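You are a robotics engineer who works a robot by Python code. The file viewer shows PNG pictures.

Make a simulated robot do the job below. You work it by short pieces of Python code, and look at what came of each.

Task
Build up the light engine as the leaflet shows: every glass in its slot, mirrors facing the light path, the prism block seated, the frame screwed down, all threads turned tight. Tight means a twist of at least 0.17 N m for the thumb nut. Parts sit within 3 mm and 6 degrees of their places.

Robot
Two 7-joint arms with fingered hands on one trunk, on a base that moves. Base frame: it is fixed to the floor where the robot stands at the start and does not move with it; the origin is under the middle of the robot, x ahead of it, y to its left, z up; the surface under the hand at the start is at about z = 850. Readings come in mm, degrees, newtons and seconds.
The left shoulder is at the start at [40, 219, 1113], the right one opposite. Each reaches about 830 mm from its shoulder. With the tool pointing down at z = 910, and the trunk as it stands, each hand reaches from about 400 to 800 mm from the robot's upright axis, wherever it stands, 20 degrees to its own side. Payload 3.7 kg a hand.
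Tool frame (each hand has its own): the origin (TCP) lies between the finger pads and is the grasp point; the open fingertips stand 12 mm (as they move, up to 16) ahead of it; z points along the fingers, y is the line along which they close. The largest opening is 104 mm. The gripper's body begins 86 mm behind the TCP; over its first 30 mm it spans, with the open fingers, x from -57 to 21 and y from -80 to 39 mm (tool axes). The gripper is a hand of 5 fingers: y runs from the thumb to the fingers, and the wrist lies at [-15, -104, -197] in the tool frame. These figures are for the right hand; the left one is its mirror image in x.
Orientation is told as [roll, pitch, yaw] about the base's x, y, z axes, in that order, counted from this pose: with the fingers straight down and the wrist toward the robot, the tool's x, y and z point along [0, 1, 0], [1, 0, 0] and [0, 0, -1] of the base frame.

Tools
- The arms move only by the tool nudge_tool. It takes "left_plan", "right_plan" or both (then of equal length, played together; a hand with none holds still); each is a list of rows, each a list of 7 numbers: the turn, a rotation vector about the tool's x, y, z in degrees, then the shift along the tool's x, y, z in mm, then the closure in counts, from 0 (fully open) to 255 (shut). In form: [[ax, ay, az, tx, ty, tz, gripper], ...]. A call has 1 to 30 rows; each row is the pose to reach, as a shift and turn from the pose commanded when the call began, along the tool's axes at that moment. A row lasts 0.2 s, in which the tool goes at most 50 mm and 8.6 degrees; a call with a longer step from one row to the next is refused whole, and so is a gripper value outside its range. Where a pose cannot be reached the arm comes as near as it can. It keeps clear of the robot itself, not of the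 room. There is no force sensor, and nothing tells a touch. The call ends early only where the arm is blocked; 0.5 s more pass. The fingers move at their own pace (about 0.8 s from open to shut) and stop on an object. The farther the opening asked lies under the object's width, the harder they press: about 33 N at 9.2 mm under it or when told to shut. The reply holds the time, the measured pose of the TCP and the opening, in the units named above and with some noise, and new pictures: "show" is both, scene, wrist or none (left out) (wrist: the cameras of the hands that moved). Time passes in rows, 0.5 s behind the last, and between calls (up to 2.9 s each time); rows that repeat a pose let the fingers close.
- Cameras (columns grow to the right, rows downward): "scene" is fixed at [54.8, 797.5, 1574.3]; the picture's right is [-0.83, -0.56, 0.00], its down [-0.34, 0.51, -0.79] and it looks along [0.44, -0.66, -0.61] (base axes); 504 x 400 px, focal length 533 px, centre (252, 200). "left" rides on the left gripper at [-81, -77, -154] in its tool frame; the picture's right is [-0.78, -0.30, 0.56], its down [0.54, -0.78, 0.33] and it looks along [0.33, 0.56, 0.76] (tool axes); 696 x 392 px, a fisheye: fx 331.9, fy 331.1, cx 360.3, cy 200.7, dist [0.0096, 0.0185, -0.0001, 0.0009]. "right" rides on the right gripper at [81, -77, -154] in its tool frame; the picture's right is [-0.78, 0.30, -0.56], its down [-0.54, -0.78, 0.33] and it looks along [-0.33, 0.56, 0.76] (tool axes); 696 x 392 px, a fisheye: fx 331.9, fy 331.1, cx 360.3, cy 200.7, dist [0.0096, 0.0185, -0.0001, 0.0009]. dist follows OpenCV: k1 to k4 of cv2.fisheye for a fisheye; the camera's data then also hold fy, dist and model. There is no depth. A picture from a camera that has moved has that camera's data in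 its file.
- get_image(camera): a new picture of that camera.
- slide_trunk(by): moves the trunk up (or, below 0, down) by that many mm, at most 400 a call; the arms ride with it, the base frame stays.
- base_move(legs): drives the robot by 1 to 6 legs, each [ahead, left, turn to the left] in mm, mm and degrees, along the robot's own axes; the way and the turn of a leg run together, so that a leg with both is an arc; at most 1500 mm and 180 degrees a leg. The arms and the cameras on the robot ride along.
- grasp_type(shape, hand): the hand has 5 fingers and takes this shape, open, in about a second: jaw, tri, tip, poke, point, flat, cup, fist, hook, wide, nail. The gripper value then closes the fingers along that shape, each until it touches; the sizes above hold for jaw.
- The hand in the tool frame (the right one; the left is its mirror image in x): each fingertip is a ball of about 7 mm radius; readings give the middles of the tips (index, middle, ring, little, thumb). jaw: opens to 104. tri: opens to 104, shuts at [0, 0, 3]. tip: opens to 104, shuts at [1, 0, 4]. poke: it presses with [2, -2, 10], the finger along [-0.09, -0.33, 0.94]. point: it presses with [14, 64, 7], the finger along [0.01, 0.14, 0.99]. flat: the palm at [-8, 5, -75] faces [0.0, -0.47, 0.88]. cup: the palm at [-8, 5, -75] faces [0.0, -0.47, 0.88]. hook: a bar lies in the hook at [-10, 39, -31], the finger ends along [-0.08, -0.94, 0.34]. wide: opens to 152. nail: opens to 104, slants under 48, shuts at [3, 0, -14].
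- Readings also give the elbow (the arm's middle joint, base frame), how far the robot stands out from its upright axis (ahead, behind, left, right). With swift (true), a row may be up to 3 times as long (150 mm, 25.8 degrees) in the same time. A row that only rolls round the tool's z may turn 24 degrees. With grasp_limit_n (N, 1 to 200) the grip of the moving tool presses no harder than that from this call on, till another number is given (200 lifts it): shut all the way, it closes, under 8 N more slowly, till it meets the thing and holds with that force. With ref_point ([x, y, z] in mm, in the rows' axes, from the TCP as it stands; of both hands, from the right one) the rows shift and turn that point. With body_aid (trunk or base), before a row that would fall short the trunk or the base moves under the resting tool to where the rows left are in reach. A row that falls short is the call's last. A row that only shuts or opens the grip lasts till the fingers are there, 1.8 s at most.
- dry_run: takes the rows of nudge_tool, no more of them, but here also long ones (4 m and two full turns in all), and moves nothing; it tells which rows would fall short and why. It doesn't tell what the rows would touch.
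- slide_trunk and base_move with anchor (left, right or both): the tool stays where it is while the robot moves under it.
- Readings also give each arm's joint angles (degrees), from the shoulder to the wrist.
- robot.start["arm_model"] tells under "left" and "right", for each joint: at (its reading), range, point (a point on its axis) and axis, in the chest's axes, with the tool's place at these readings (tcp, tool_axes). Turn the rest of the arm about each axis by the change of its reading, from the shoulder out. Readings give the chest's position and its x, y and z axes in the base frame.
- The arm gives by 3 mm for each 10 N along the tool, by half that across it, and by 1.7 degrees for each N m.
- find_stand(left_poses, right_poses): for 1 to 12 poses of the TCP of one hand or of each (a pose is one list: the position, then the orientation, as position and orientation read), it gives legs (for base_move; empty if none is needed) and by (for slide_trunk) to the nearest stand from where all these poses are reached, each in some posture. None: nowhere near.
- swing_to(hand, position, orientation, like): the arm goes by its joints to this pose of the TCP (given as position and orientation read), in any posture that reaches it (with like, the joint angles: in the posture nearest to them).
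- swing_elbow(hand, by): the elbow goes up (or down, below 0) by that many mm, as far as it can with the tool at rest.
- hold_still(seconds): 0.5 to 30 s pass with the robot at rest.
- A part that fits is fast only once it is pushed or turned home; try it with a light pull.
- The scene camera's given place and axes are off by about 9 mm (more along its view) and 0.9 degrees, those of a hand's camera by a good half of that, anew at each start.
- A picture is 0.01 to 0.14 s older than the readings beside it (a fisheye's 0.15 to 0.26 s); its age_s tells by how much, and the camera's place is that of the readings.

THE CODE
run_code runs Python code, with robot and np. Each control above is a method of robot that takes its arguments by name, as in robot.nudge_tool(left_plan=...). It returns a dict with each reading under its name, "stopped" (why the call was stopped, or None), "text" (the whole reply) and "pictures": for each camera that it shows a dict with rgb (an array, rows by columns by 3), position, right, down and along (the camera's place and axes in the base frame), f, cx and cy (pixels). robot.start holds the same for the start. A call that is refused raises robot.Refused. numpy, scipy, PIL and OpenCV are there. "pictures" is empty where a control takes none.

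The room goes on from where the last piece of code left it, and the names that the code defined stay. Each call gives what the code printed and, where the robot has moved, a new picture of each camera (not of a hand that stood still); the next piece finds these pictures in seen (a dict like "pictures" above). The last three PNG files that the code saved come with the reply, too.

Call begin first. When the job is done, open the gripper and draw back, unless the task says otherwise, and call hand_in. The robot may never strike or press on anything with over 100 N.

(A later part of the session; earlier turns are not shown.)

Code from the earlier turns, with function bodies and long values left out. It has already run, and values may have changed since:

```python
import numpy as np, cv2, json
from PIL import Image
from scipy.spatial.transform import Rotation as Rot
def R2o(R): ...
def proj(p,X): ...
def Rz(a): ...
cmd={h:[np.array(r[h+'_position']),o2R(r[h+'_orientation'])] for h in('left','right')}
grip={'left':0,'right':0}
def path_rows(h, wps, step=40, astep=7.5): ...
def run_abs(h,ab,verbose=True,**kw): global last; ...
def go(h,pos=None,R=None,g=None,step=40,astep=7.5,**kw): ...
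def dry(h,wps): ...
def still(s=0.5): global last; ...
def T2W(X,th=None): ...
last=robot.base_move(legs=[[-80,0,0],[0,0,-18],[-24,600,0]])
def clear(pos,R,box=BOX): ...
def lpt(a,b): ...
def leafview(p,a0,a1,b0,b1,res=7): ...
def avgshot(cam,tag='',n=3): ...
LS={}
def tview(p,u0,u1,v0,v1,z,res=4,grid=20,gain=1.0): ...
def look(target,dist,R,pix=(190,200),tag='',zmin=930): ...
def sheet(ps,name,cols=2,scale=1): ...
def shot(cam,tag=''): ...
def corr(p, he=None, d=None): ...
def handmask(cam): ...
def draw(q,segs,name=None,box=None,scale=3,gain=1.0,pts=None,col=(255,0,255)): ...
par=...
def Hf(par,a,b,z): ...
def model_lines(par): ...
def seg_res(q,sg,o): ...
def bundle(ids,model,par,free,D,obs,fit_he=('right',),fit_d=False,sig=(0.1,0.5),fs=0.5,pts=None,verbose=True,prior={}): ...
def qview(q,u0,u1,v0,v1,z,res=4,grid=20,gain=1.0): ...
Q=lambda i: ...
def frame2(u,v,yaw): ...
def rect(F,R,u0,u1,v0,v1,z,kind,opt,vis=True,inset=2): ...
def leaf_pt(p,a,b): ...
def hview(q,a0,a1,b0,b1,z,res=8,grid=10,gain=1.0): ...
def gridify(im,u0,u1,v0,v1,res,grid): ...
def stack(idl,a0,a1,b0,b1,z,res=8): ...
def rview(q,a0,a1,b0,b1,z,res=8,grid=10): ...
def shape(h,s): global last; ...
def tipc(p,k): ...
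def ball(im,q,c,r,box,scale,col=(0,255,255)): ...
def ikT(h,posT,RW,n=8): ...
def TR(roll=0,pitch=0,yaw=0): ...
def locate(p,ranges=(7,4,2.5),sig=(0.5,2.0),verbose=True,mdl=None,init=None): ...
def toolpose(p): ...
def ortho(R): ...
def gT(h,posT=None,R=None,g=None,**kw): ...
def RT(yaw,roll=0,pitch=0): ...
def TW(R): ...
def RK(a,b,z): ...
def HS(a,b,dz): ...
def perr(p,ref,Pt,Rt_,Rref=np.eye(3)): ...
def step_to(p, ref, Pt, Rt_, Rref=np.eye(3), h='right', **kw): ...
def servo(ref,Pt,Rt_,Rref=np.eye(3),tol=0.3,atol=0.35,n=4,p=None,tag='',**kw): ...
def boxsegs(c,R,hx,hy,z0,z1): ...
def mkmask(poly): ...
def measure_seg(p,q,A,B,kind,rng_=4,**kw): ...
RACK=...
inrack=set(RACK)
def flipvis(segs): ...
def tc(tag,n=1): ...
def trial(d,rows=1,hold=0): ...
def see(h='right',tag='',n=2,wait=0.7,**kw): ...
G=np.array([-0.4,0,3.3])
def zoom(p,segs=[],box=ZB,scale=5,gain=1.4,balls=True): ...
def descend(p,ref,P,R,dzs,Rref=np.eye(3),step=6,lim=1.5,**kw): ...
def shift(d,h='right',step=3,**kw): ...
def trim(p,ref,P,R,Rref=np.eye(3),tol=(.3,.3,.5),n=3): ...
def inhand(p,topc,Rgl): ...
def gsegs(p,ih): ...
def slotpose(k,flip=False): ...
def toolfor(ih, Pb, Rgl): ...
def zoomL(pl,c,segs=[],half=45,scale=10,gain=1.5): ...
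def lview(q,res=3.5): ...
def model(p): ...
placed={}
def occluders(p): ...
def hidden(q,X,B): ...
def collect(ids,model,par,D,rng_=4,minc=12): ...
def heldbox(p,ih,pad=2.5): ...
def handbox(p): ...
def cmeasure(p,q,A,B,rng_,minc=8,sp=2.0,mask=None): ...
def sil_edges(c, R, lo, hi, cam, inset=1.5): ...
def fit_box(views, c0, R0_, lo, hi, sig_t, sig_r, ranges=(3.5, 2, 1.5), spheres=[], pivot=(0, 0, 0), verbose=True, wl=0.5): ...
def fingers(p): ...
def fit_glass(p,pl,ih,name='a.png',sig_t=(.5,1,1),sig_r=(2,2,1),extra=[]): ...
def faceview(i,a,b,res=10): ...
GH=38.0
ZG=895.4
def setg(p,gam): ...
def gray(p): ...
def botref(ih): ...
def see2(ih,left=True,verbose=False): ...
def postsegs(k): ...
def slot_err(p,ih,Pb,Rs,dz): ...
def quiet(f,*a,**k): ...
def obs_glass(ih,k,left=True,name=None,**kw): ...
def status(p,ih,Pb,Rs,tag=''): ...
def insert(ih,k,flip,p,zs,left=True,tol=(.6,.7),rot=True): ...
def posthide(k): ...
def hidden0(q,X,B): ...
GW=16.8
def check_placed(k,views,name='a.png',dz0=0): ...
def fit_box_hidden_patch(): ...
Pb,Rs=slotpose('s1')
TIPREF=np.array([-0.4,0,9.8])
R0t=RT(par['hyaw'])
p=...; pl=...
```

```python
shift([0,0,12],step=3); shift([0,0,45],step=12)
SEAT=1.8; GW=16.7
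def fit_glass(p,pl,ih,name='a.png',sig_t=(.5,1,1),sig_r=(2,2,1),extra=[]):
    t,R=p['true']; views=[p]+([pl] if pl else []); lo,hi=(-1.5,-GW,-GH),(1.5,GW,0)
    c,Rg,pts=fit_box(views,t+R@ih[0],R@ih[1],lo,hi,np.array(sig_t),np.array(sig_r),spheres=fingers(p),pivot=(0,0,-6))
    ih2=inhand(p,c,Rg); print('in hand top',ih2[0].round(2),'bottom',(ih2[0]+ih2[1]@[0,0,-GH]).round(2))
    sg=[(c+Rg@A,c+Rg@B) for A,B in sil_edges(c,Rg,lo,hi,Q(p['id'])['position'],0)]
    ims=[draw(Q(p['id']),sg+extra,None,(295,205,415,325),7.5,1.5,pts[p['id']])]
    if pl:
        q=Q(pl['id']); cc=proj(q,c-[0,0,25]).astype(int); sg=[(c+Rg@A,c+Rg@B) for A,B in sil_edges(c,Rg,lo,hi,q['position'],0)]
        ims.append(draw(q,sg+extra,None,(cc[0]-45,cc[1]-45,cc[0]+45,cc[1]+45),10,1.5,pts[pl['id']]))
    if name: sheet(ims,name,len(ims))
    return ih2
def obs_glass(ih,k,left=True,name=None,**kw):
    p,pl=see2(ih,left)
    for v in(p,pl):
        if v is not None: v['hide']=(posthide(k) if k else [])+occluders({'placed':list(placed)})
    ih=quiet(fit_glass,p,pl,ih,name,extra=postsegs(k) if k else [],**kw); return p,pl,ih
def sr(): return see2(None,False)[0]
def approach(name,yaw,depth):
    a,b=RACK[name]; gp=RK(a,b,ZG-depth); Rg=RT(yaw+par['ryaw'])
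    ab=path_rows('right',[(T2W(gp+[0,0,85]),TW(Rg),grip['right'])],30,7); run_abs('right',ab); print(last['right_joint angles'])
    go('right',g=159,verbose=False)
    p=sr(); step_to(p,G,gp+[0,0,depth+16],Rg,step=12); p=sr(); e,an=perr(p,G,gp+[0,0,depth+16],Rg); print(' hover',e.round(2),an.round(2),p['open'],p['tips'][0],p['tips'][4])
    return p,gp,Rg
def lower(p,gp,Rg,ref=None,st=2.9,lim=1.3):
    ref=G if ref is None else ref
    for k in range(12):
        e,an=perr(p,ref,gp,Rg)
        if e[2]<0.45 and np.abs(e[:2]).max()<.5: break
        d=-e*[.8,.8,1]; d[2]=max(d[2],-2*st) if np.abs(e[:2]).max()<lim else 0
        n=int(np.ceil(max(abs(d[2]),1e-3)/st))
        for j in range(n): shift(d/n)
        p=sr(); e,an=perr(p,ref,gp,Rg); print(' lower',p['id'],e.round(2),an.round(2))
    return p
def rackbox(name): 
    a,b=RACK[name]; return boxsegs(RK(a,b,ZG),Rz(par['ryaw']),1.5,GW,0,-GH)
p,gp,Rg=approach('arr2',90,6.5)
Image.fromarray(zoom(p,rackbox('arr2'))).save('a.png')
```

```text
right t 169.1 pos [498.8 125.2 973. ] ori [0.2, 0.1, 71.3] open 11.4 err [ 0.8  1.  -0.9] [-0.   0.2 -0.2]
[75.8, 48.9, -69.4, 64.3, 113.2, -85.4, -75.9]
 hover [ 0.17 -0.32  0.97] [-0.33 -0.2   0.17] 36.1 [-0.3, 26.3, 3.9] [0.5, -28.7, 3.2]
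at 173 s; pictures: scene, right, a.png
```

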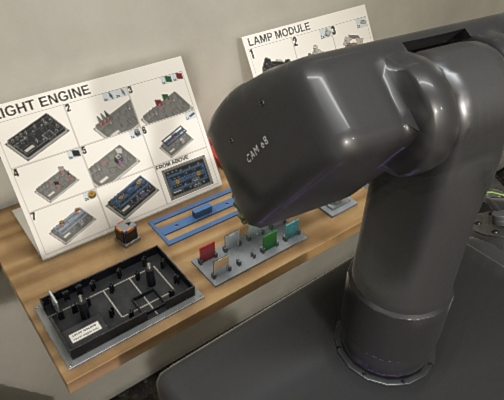

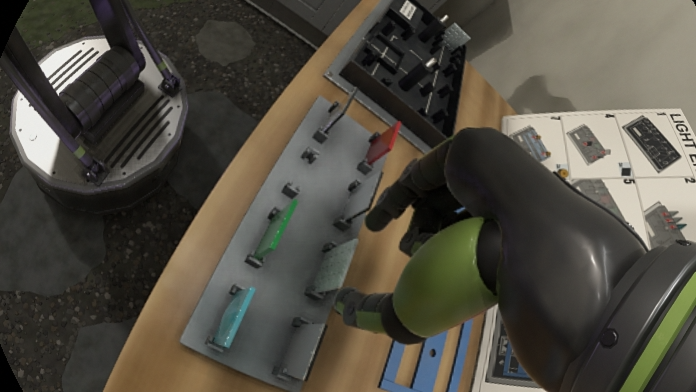

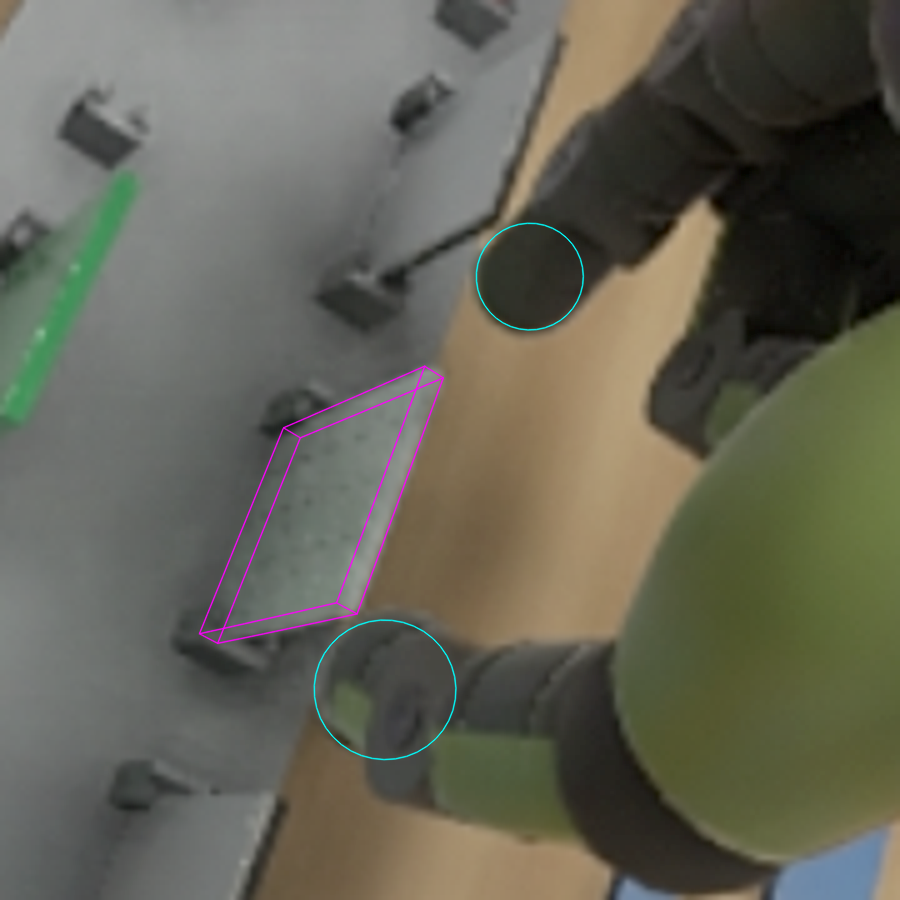

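```python
def grab(name,p,gp,Rg,lim=5,lift=(15,45)):
    pb=p; go('right',g=255,grasp_limit_n=lim,verbose=False); p=sr()
    a,b=RACK[name]; ih0=inhand(p,RK(a,b,ZG),Rz(par['ryaw'])); print(' closed',p['open'],p['tips'][0],p['tips'][4],'top in hand',ih0[0].round(2))
    if p['open']<27: print('BAD GRIP'); Image.fromarray(zoom(p,rackbox(name))).save('a.png'); return None
    inrack.discard(name); pc=p
    for k in range(int(lift[0]/3)): shift([0,0,3])
    shift([0,0,lift[1]],step=10); p,_=see2(ih0,False)
    sheet([zoom(pc,rackbox(name),balls=False),zoom(p,gsegs(p,ih0),balls=False)],'a.png')
    return ih0
def gsegs(p,ih):
    t,R=p['true']; return boxsegs(t+R@ih[0],R@ih[1],1.5,GW,0,-GH)
p=lower(p,gp,Rg)
ih0=grab('arr2',p,gp,Rg)
```

```text
lower 121 [-0.3  -0.49 17.17] [-0.34 -0.2   0.17]
 lower 122 [-0.29  0.15 11.24] [-0.33 -0.18  0.17]
 lower 123 [-0.08 -0.29  5.43] [-0.32 -0.19  0.17]
 lower 124 [-0.06  0.23  1.02] [-0.33 -0.17  0.17]
 lower 125 [-0.33  0.29 -0.54] [-0.33 -0.17  0.17]
 closed 27.4 [-0.5, 19.1, 4.1] [0.0, -24.2, 3.5] top in hand [-0.76 -0.29 -3.76]
at 188 s; pictures: scene, right, a.png
```

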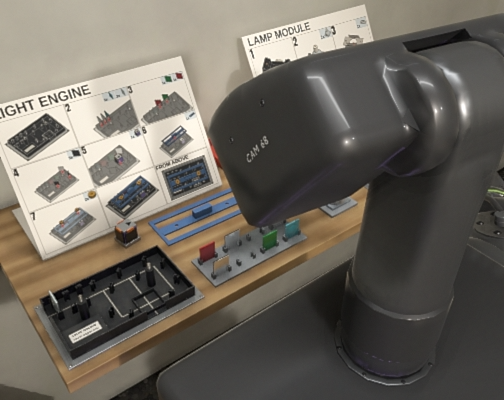

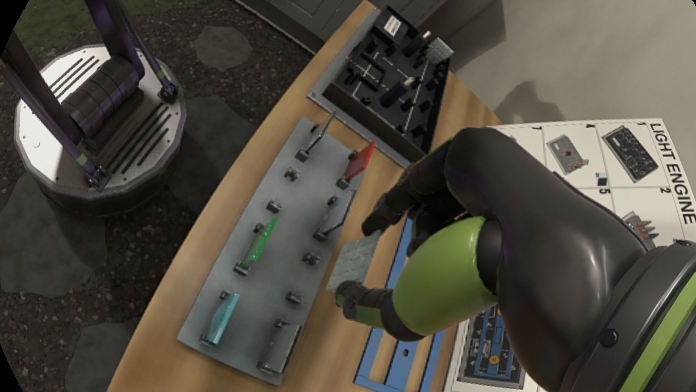

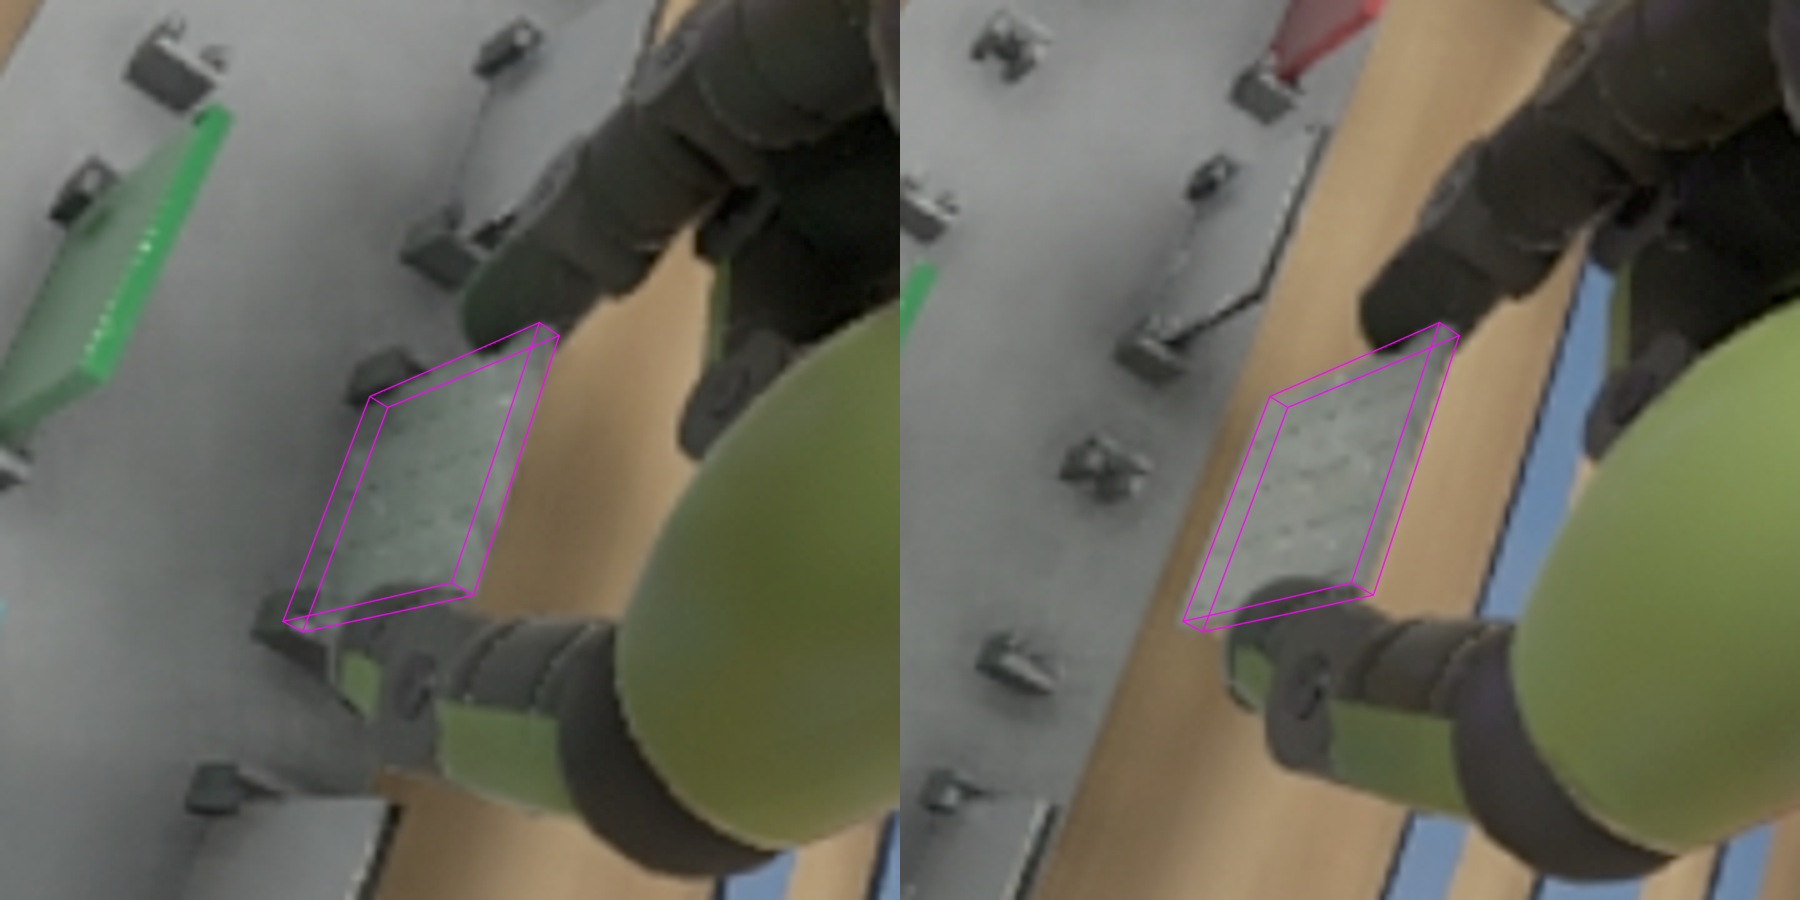

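```python
def carry(ih0,k,flip=False,zh=46,left=True,via=[]):
    shift([0,0,25],step=12)
    Pb,Rs=slotpose(k,flip); t,R=toolfor(ih0,Pb+[0,0,82],Rs); print('tool',t.round(1),R2o(R).round(1))
    tx=dry('right',[(T2W(t),TW(R)),(T2W(t-[0,0,80]),TW(R))])
    if not tx.startswith('every row'): print(tx); return None
    gT('right',t,TW(R),step=25,astep=6); print(last['right_joint angles'])
    return hover(ih0,k,flip,zh,left)
def hover(ih0,k,flip=False,zh=46,left=True):
    Pb,Rs=slotpose(k,flip)
    p,_=see2(ih0,False); step_to(p,botref(ih0),Pb+[0,0,zh],Rs,ih0[1],step=10)
    p,pl,ih=obs_glass(ih0,k,left,'b.png',sig_t=(.7,1.5,2)); status(p,ih,Pb,Rs,'high')
    step_to(p,botref(ih),Pb+[0,0,26],Rs,ih[1],step=6)
    p,pl,ih=obs_glass(ih,k,left,'a.png',sig_t=(.7,1,1)); status(p,ih,Pb,Rs,'low')
    return p,pl,ih
p,pl,ih=carry(ih0,'s2')
```

```text
tool [477.5 650.6 974.7] [-0.2  0.3  0.2]
right t 192.7 pos [660.2 463.7 975.4] ori [0.1, 0.4, -18.3] open 28.4 err [ 0.2 -0.7  0.7] [ 0.3 -0.   0.1]
[83.7, 0.7, -85.8, 69.9, 48.0, -79.2, 72.3]
high 129 bottom xyz [-0.25 -1.63 46.18] ang [-2.1 -0.2  1.2] | top in hand [-0.9 -0.3 -4.2] open 27.9 [0.2, 20.3, 4.0] [0.1, -23.9, 3.4]
low 131 bottom xyz [ 0.96  0.77 26.01] ang [ 2.   0.3 -1.1] | top in hand [-0.5 -1.  -3.8] open 27.2 [0.2, 20.3, 4.0] [0.1, -23.9, 3.4]
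at 198 s; pictures: scene, right, b.png, a.png
```

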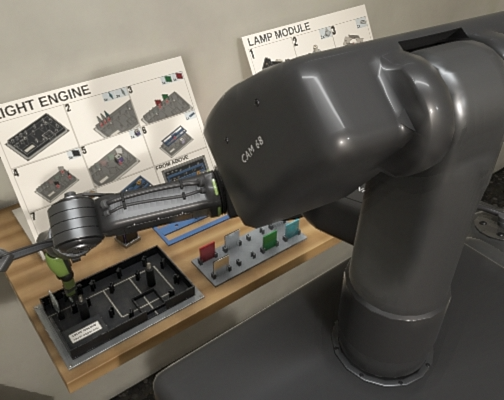

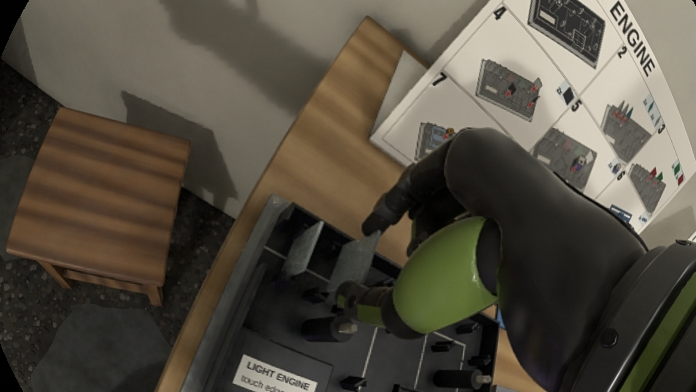

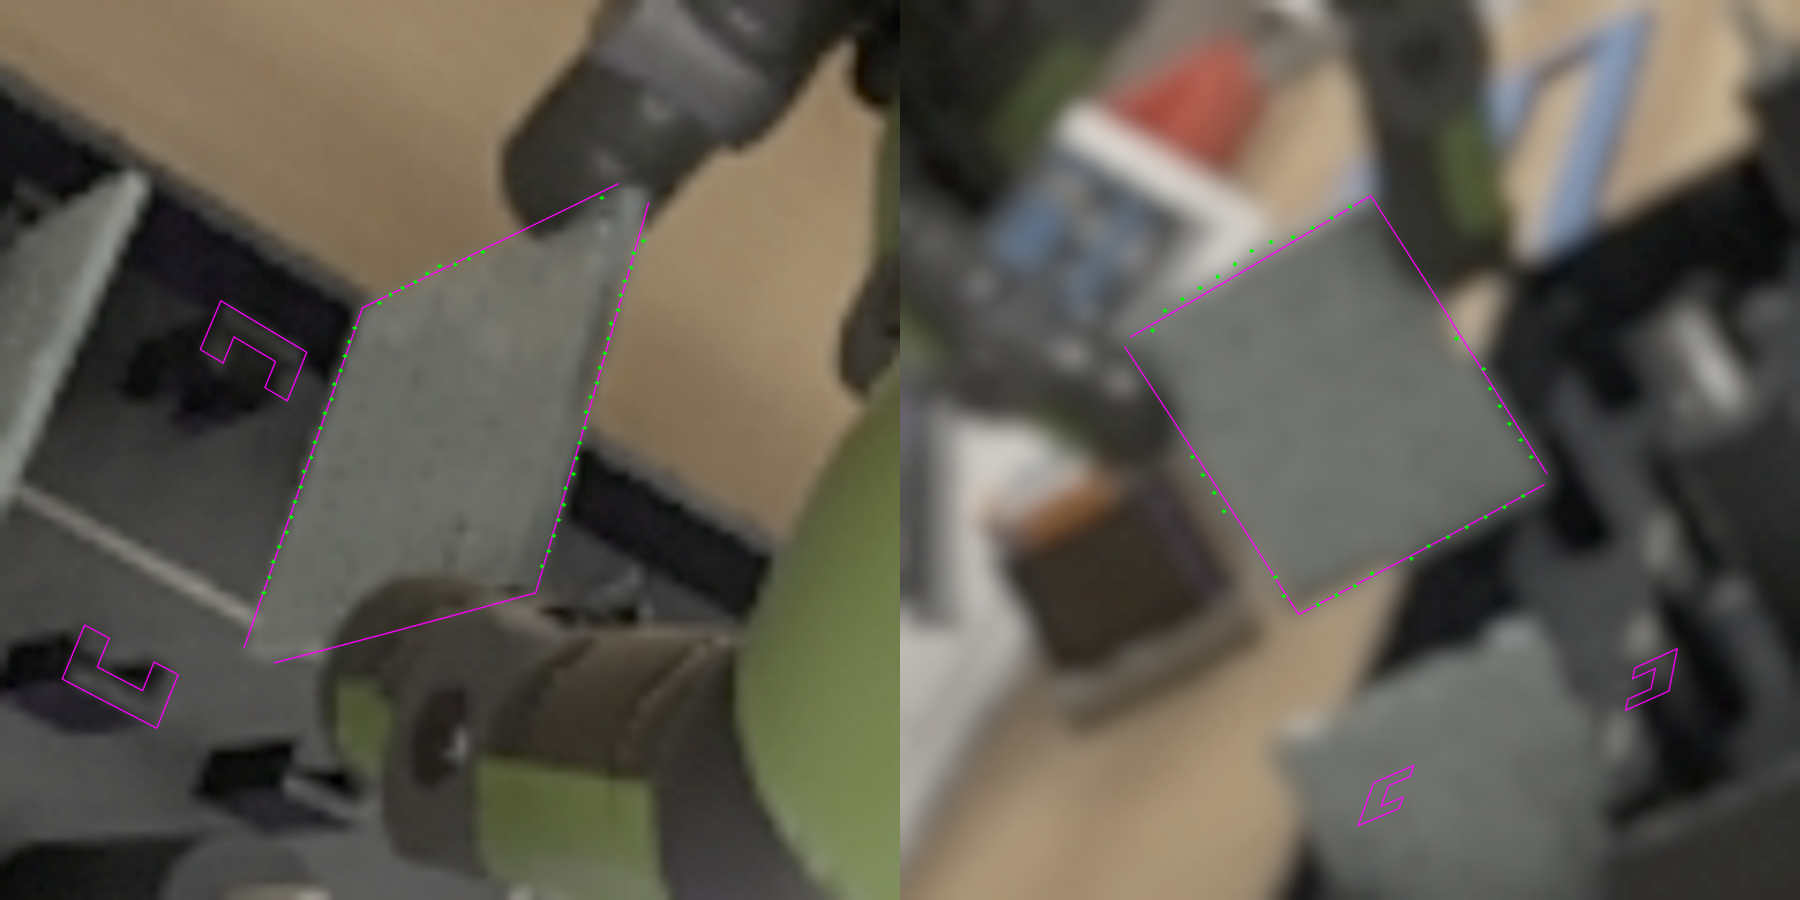

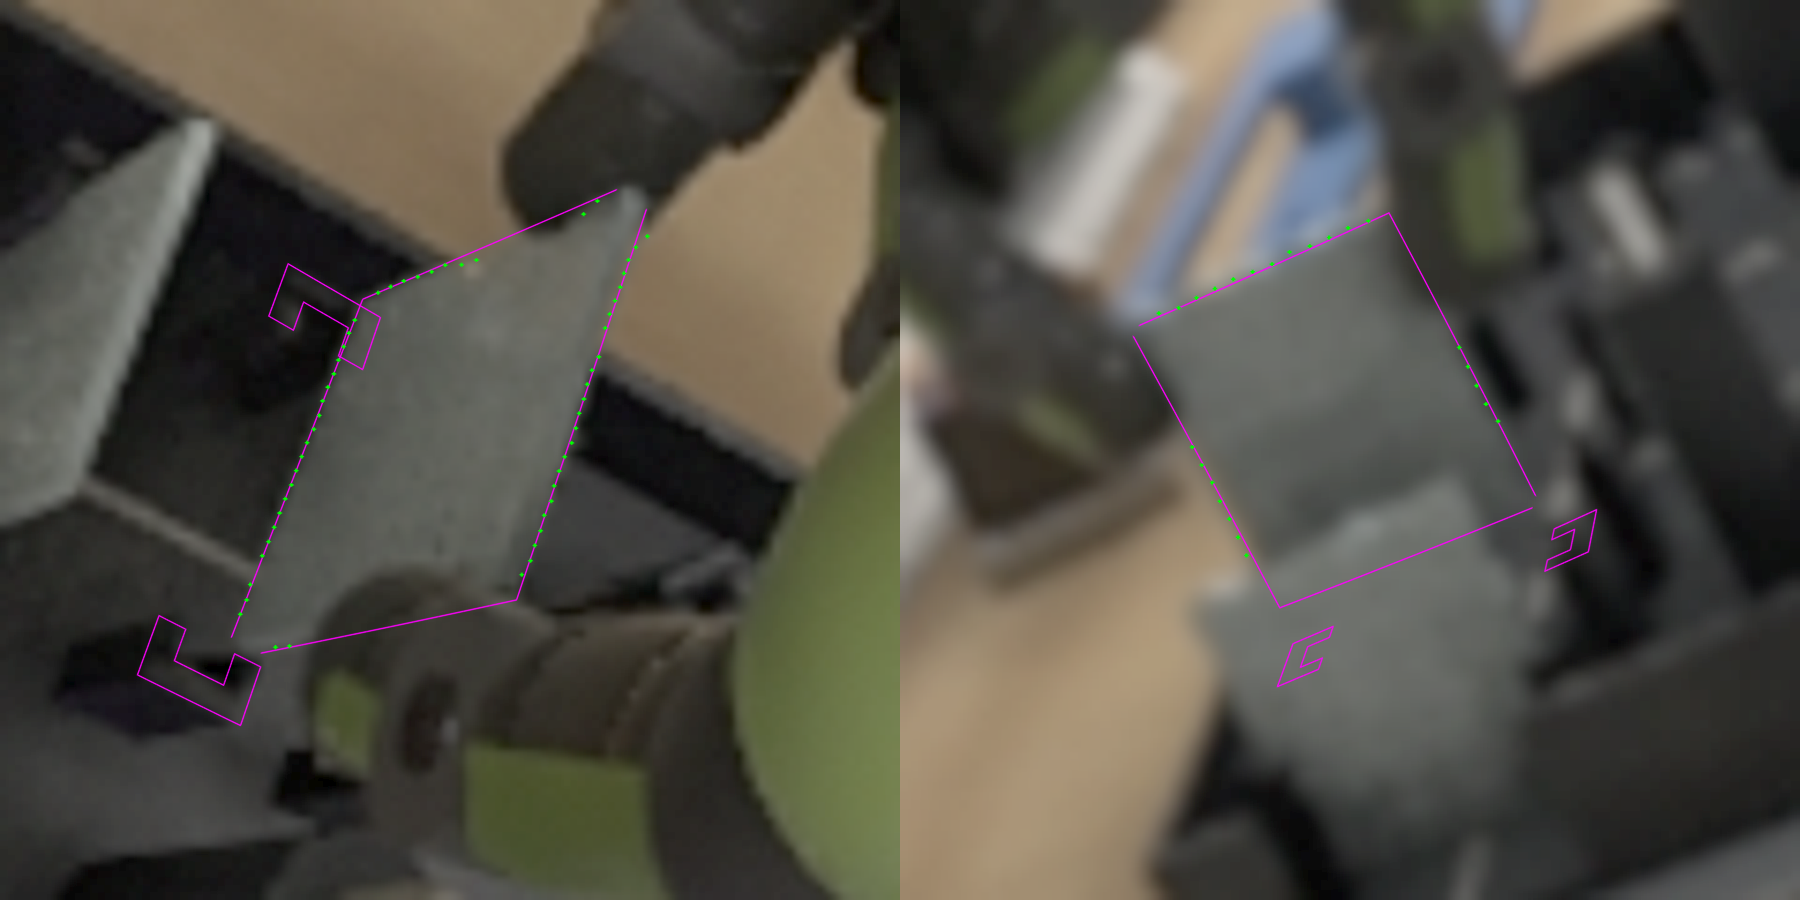

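```python
def insert(ih,k,flip,p,zs,left=True,rot=True):
    Pb,Rs=slotpose(k,flip); e,a=slot_err(p,ih,Pb,Rs,0); z0=ih[0][2]; pl=None; zs=list(zs); tries=0
    while zs:
        z=zs[0]
        if rot and e[2]>22.5 and (abs(a[2])>1.4 or np.abs(a[:2]).max()>1.8):
            Rd=Rs@Rot.from_rotvec(np.radians(a*[.45,.3,.3])).as_matrix(); rot=False
            step_to(p,botref(ih),Pb+[0,0,24],Rd,ih[1],step=4)
        elif e[2]>19.8 and z<20.5 and (abs(e[0])>.55 or abs(e[1])>.7) and tries<4:
            shift(Rs@np.array([-.7*e[0],-.7*e[1],np.clip(21-e[2],-1,1)])); tries+=1
        else:
            d=-e*np.array([1,1,0])*(.8 if e[2]>17 else 0); dz=z-e[2]; n=int(np.ceil(max(abs(dz),.01)/2.9)); d[2]=dz; zs.pop(0)
            for j in range(n): shift(Rs@d/n)
        p,pl,ih=obs_glass(ih,k,left,'a.png',sig_t=(.5,.7,1),sig_r=(1,1.5,1)); e,a=status(p,ih,Pb,Rs,'z%g'%z)
        if (ih[0][2]<z0-1.8 or np.abs(a).max()>4.5 or (e[2]>z+1.8 and z<19 and tries==0)) : print('HALT'); return p,pl,ih,False
    return p,pl,ih,True
p,pl,ih,ok=insert(ih,'s2',False,p,[23,21,18.5,16,11,6])
```

```text
z23 133 bottom xyz [-0.36  0.49 24.02] ang [ 1.3  0.2 -0.7] | top in hand [-0.4 -1.  -3.9] open 27.2 [0.2, 20.3, 4.0] [0.1, -23.9, 3.4]
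z23 135 bottom xyz [ 0.93 -0.12 22.7 ] ang [ 1.4  0.1 -0.8] | top in hand [-0.4 -1.1 -3.9] open 27.2 [0.2, 20.3, 4.0] [0.1, -23.9, 3.4]
z21 137 bottom xyz [-0.14 -0.38 21.46] ang [ 1.5  0.2 -0.7] | top in hand [-0.5 -1.2 -3.8] open 27.2 [0.2, 20.3, 4.0] [0.1, -23.9, 3.4]
z18.5 139 bottom xyz [ 0.16  0.33 17.43] ang [ 1.6 -0.3 -0.6] | top in hand [-0.5 -1.1 -3.5] open 27.2 [0.2, 20.3, 4.0] [0.1, -23.9, 3.4]
z16 141 bottom xyz [ 0.27  0.27 16.24] ang [ 1.6  0.2 -0.6] | top in hand [-0.6 -1.1 -3.5] open 27.2 [0.2, 20.3, 4.0] [0.1, -23.9, 3.4]
z11 143 bottom xyz [-0.02  0.11 11.01] ang [ 1.6 -0.1 -0.5] | top in hand [-0.5 -1.2 -3.6] open 27.2 [0.2, 20.3, 4.0] [0.1, -23.9, 3.4]
z6 145 bottom xyz [0.01 0.31 6.25] ang [ 1.7  0.  -0.2] | top in hand [-0.5 -1.4 -3.6] open 27.2 [0.2, 20.3, 4.0] [0.1, -23.9, 3.4]
at 209 s; pictures: scene, right, a.png
```

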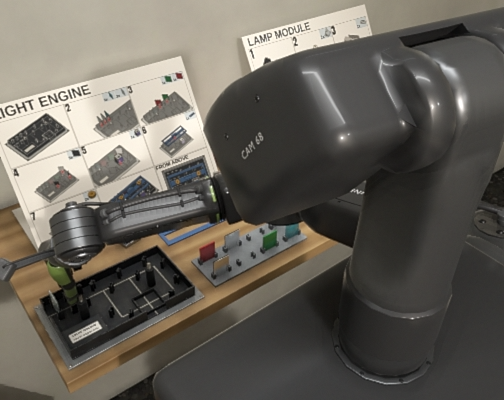

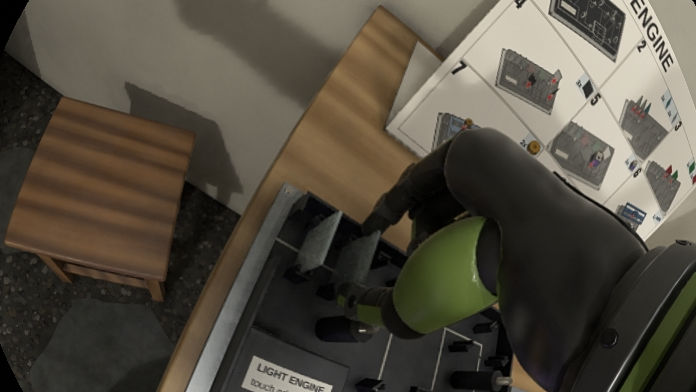

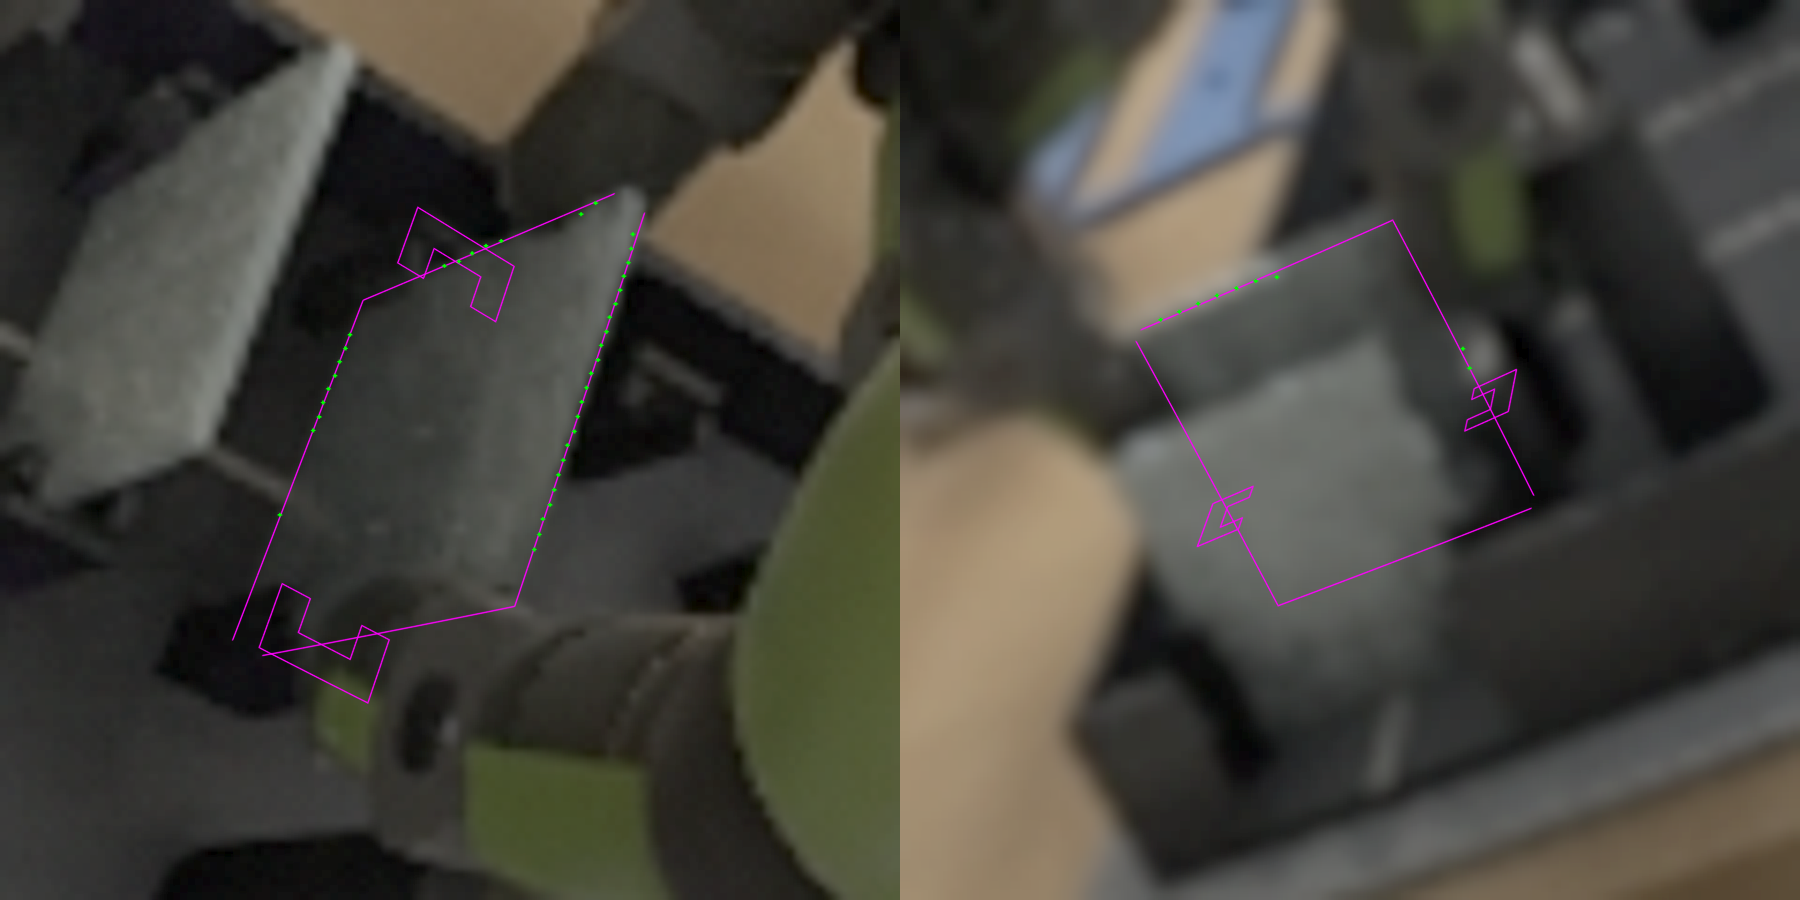

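```python
p,pl,ih,ok=insert(ih,'s2',False,p,[2.2],rot=False)
def release(k,name,g=159,dsh=(0,0,0),left=True):
    r=go('right',cmd['right'][0]+T2W(dsh),g=g,verbose=False); still(1.0); print(' open',last['right_opening'],last['right_fingertips'][0],last['right_fingertips'][4])
    placed[k]=name
    for j in range(5): shift([0,0,2.9])
    shift([0,0,22],step=8)
    p,pl=see2(None,left); check_placed(k,[p]+([pl] if left else []),dz0=SEAT)
    return p
p=release('s2','arr2',163,(1.0,0,0))
```

```text
z2.2 147 bottom xyz [0.6  0.65 2.25] ang [ 1.9 -1.9  0.2] | top in hand [-0.4 -1.5 -3.6] open 27.2 [0.2, 20.3, 4.0] [0.1, -23.9, 3.4]
 open 37.2 [-0.1, 24.9, 4.4] [1.2, -28.9, 3.5]
box d rot [-0.36 -0.5  -0.37] t [ 0.34 -0.01  0.11] sd [0.78 0.41 0.44 0.28 0.29 0.68] n 52 med 0.13
s2 top [ 0.16  0.11 39.91] bottom [ 0.49 -0.13  1.91]
at 217 s; pictures: scene, right, a.png
```

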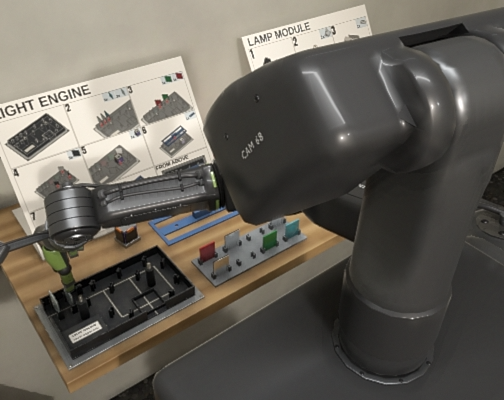

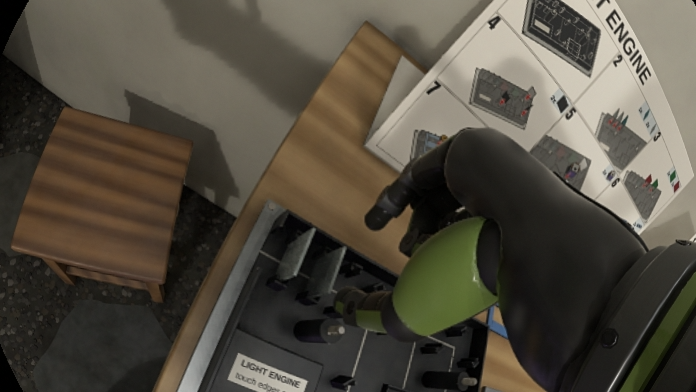

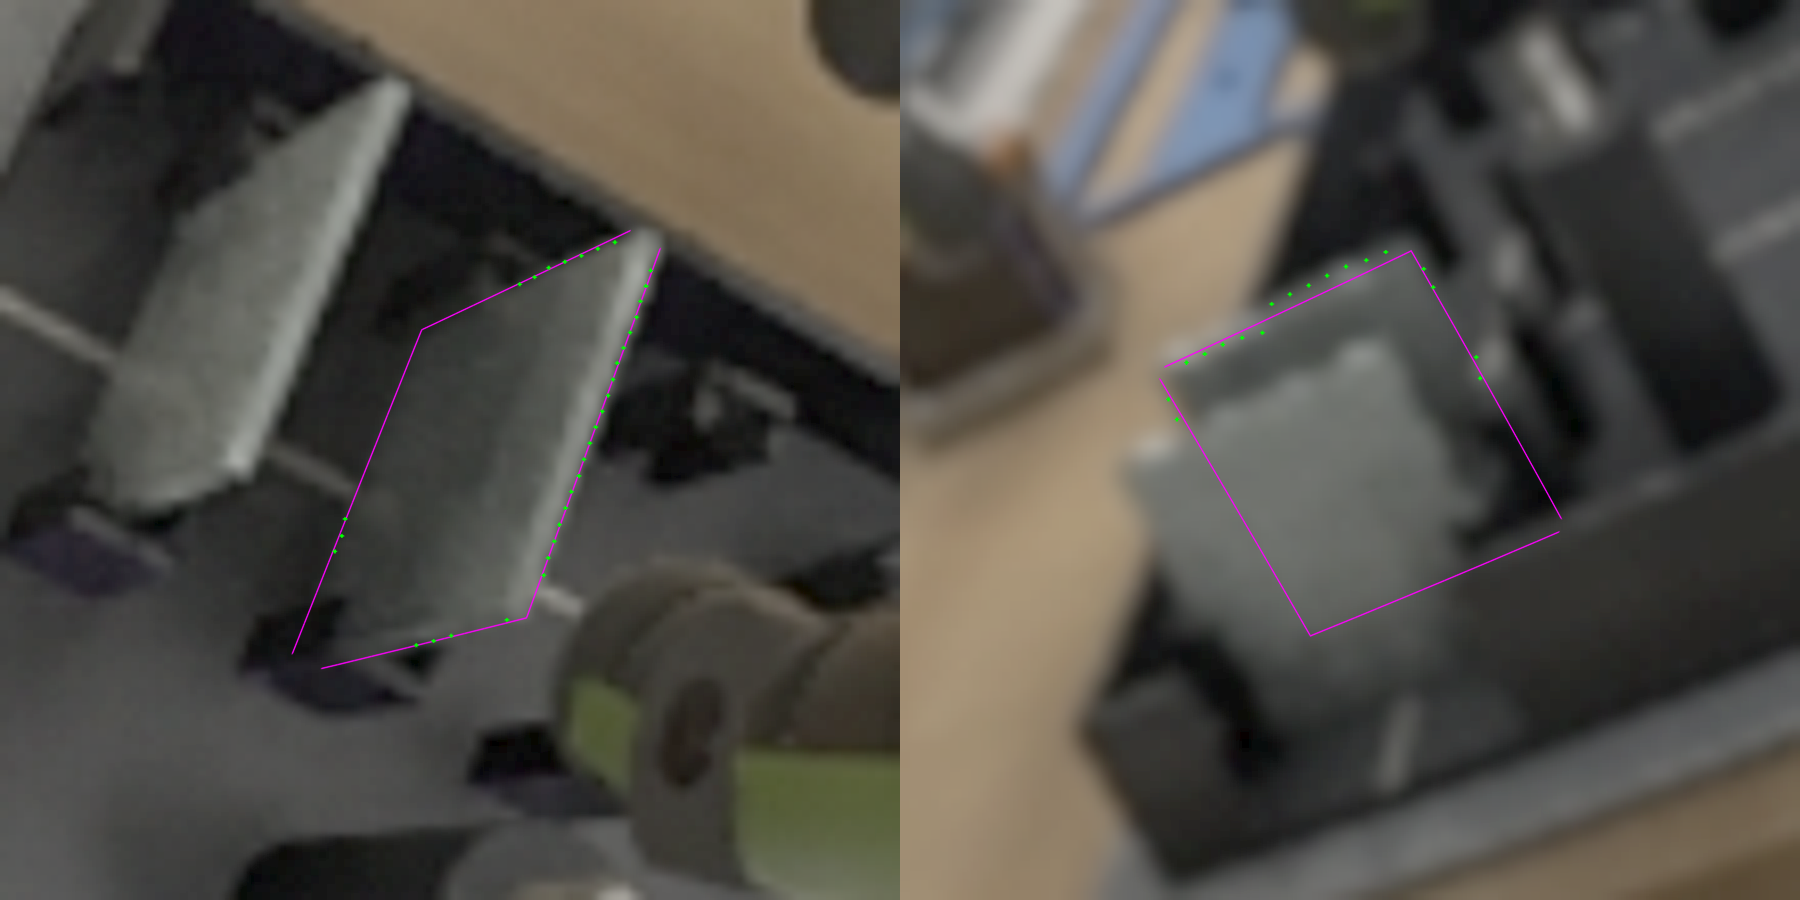

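```python
shift([0,0,35],step=12)
p,gp,Rg=approach('teal',90,7.5)
ims=[]
for i in(15,16,120,127,p['id']):
    q=Q(i); c=proj(q,RK(-23,-87,ZG-18)).astype(int); ims.append(draw(q,[],None,(c[0]-40,c[1]-40,c[0]+40,c[1]+40),8,1.3))
ims.append(np.array(Image.fromarray(leafview(LS['p2'],185,275,25,115,7.1))))
sheet(ims,'b.png',3)
Image.fromarray(zoom(p,rackbox('teal'))).save('a.png')
```

```text
right t 221.7 pos [435.4  82.8 974.5] ori [0.0, -0.4, 71.3] open 36.7 err [-0.6 -1.   1.6] [ 0.4 -0.1 -0.2]
[73.6, 60.7, -70.7, 71.8, 117.7, -85.3, -80.4]
 hover [-1.04 -1.94 -0.33] [-0.18  0.   -0.01] 36.7 [-0.4, 27.4, 4.3] [-0.1, -26.5, 2.7]
at 226 s; pictures: scene, right, b.png, a.png
```

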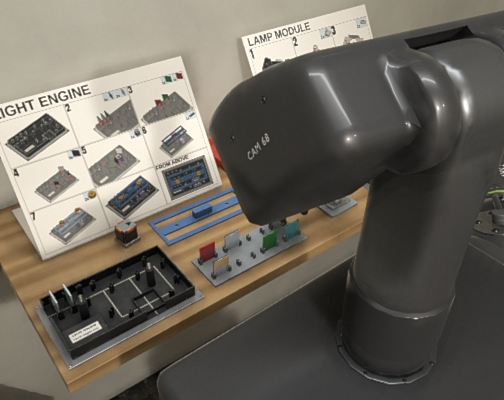

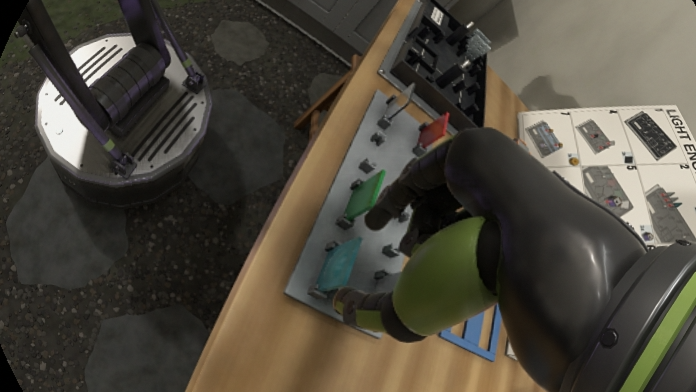

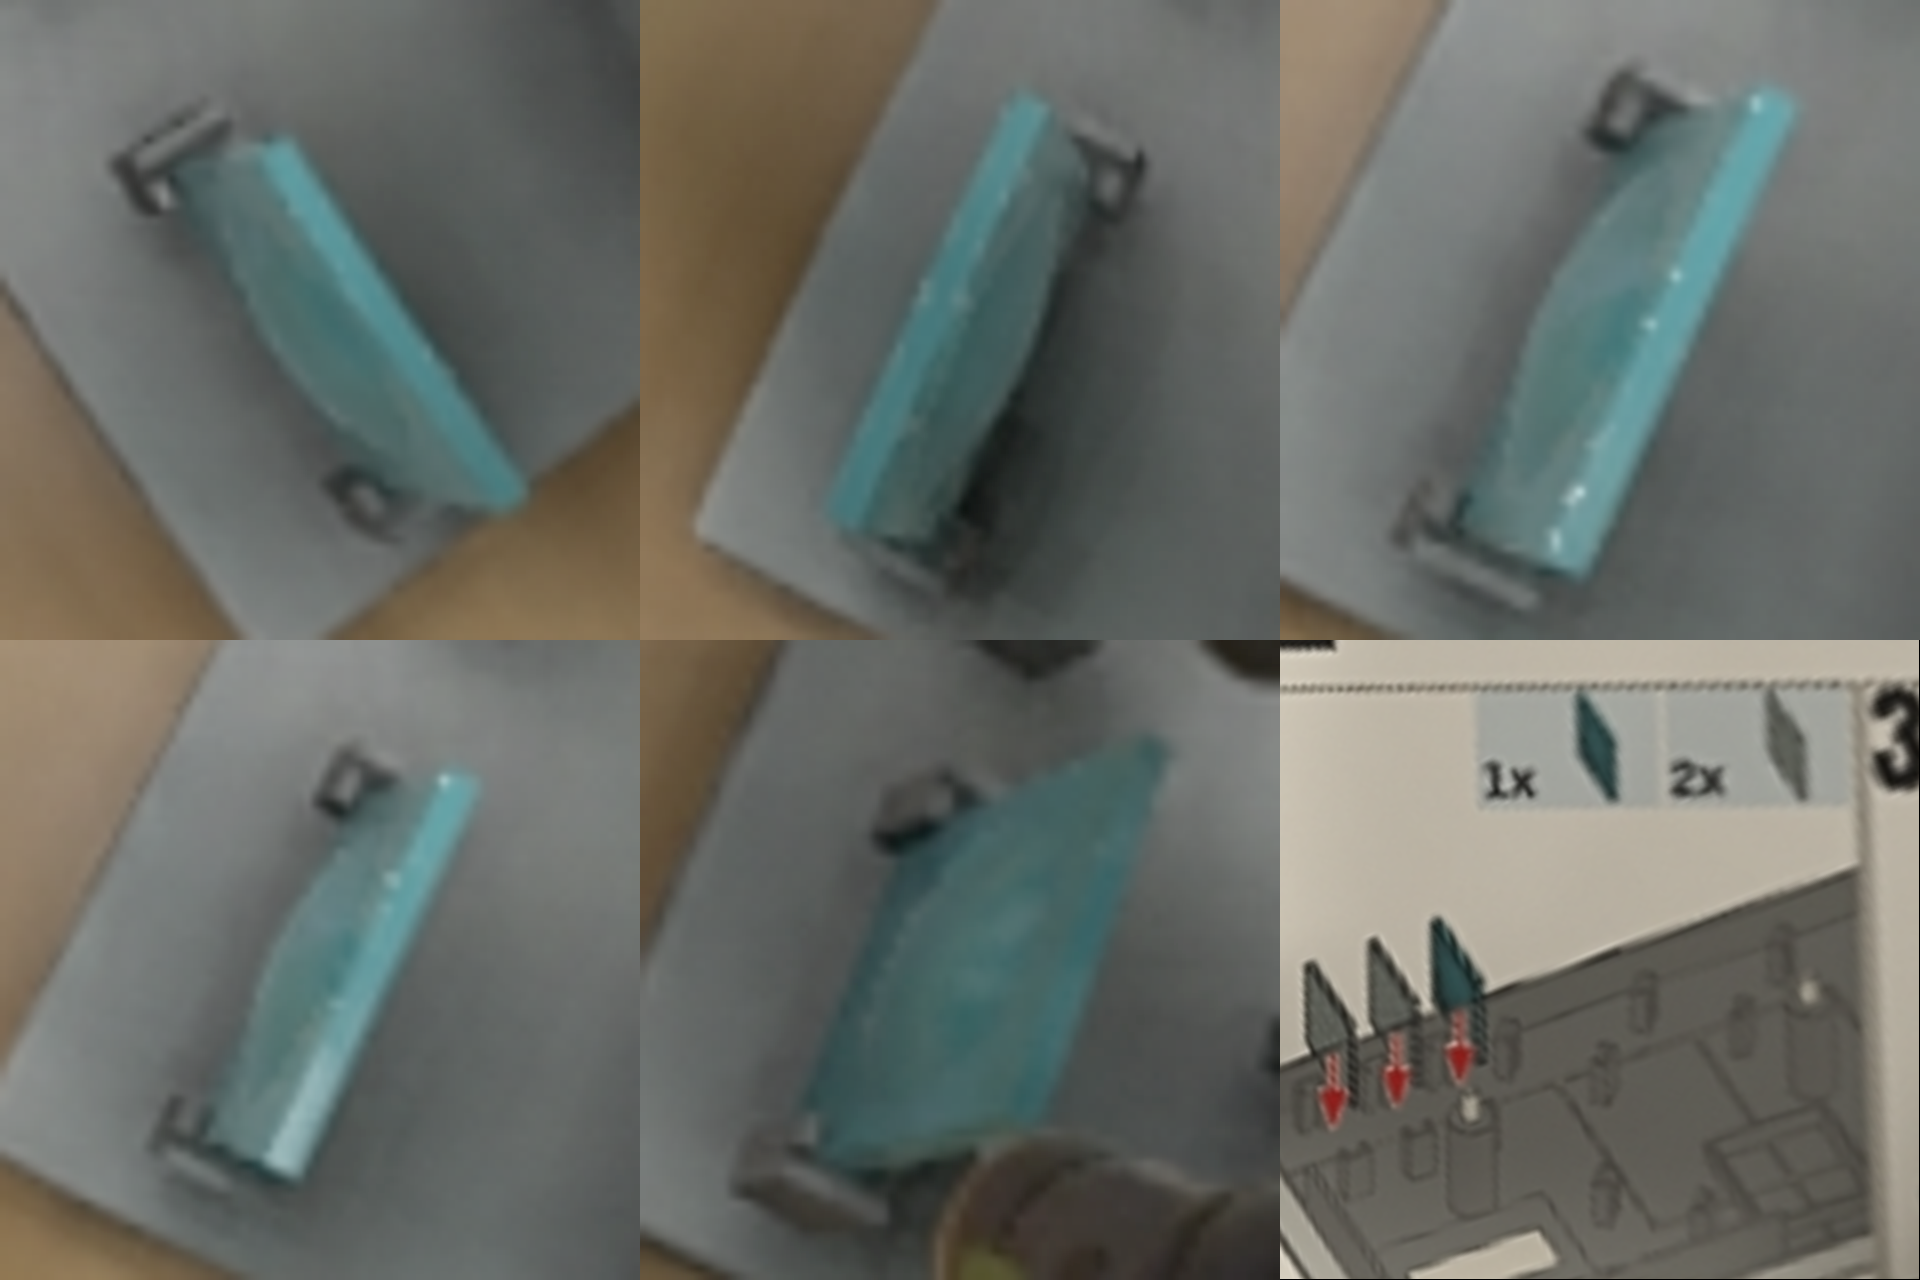

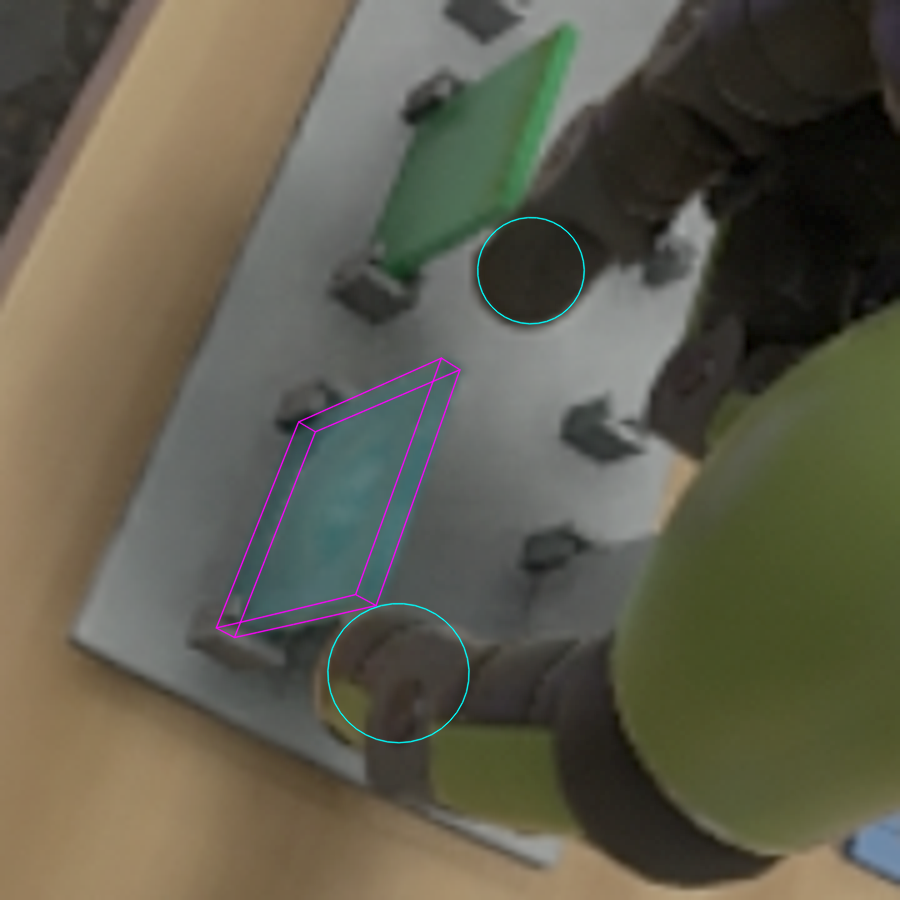

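```python
p=lower(p,gp,Rg)
ih0=grab('teal',p,gp,Rg)
import shutil; shutil.copy('a.png','c.png')
if ih0 is not None: p,pl,ih=carry(ih0,'s3')
```

```text
lower 153 [-0.51  0.39 23.2 ] [-0.2  -0.   -0.02]
 lower 154 [ 0.43  0.07 16.84] [-0.19 -0.01 -0.02]
 lower 155 [ 0.82 -0.38 10.85] [-0.18 -0.   -0.01]
 lower 156 [-0.56  0.78  5.25] [-0.16  0.01 -0.01]
 lower 157 [ 0.02  0.28 -0.31] [-0.14  0.01 -0.  ]
 closed 26.4 [0.5, 20.9, 3.4] [0.0, -24.1, 2.3] top in hand [-0.33 -0.27 -4.67]
BAD GRIP
at 236 s; pictures: scene, right, a.png, c.png
```

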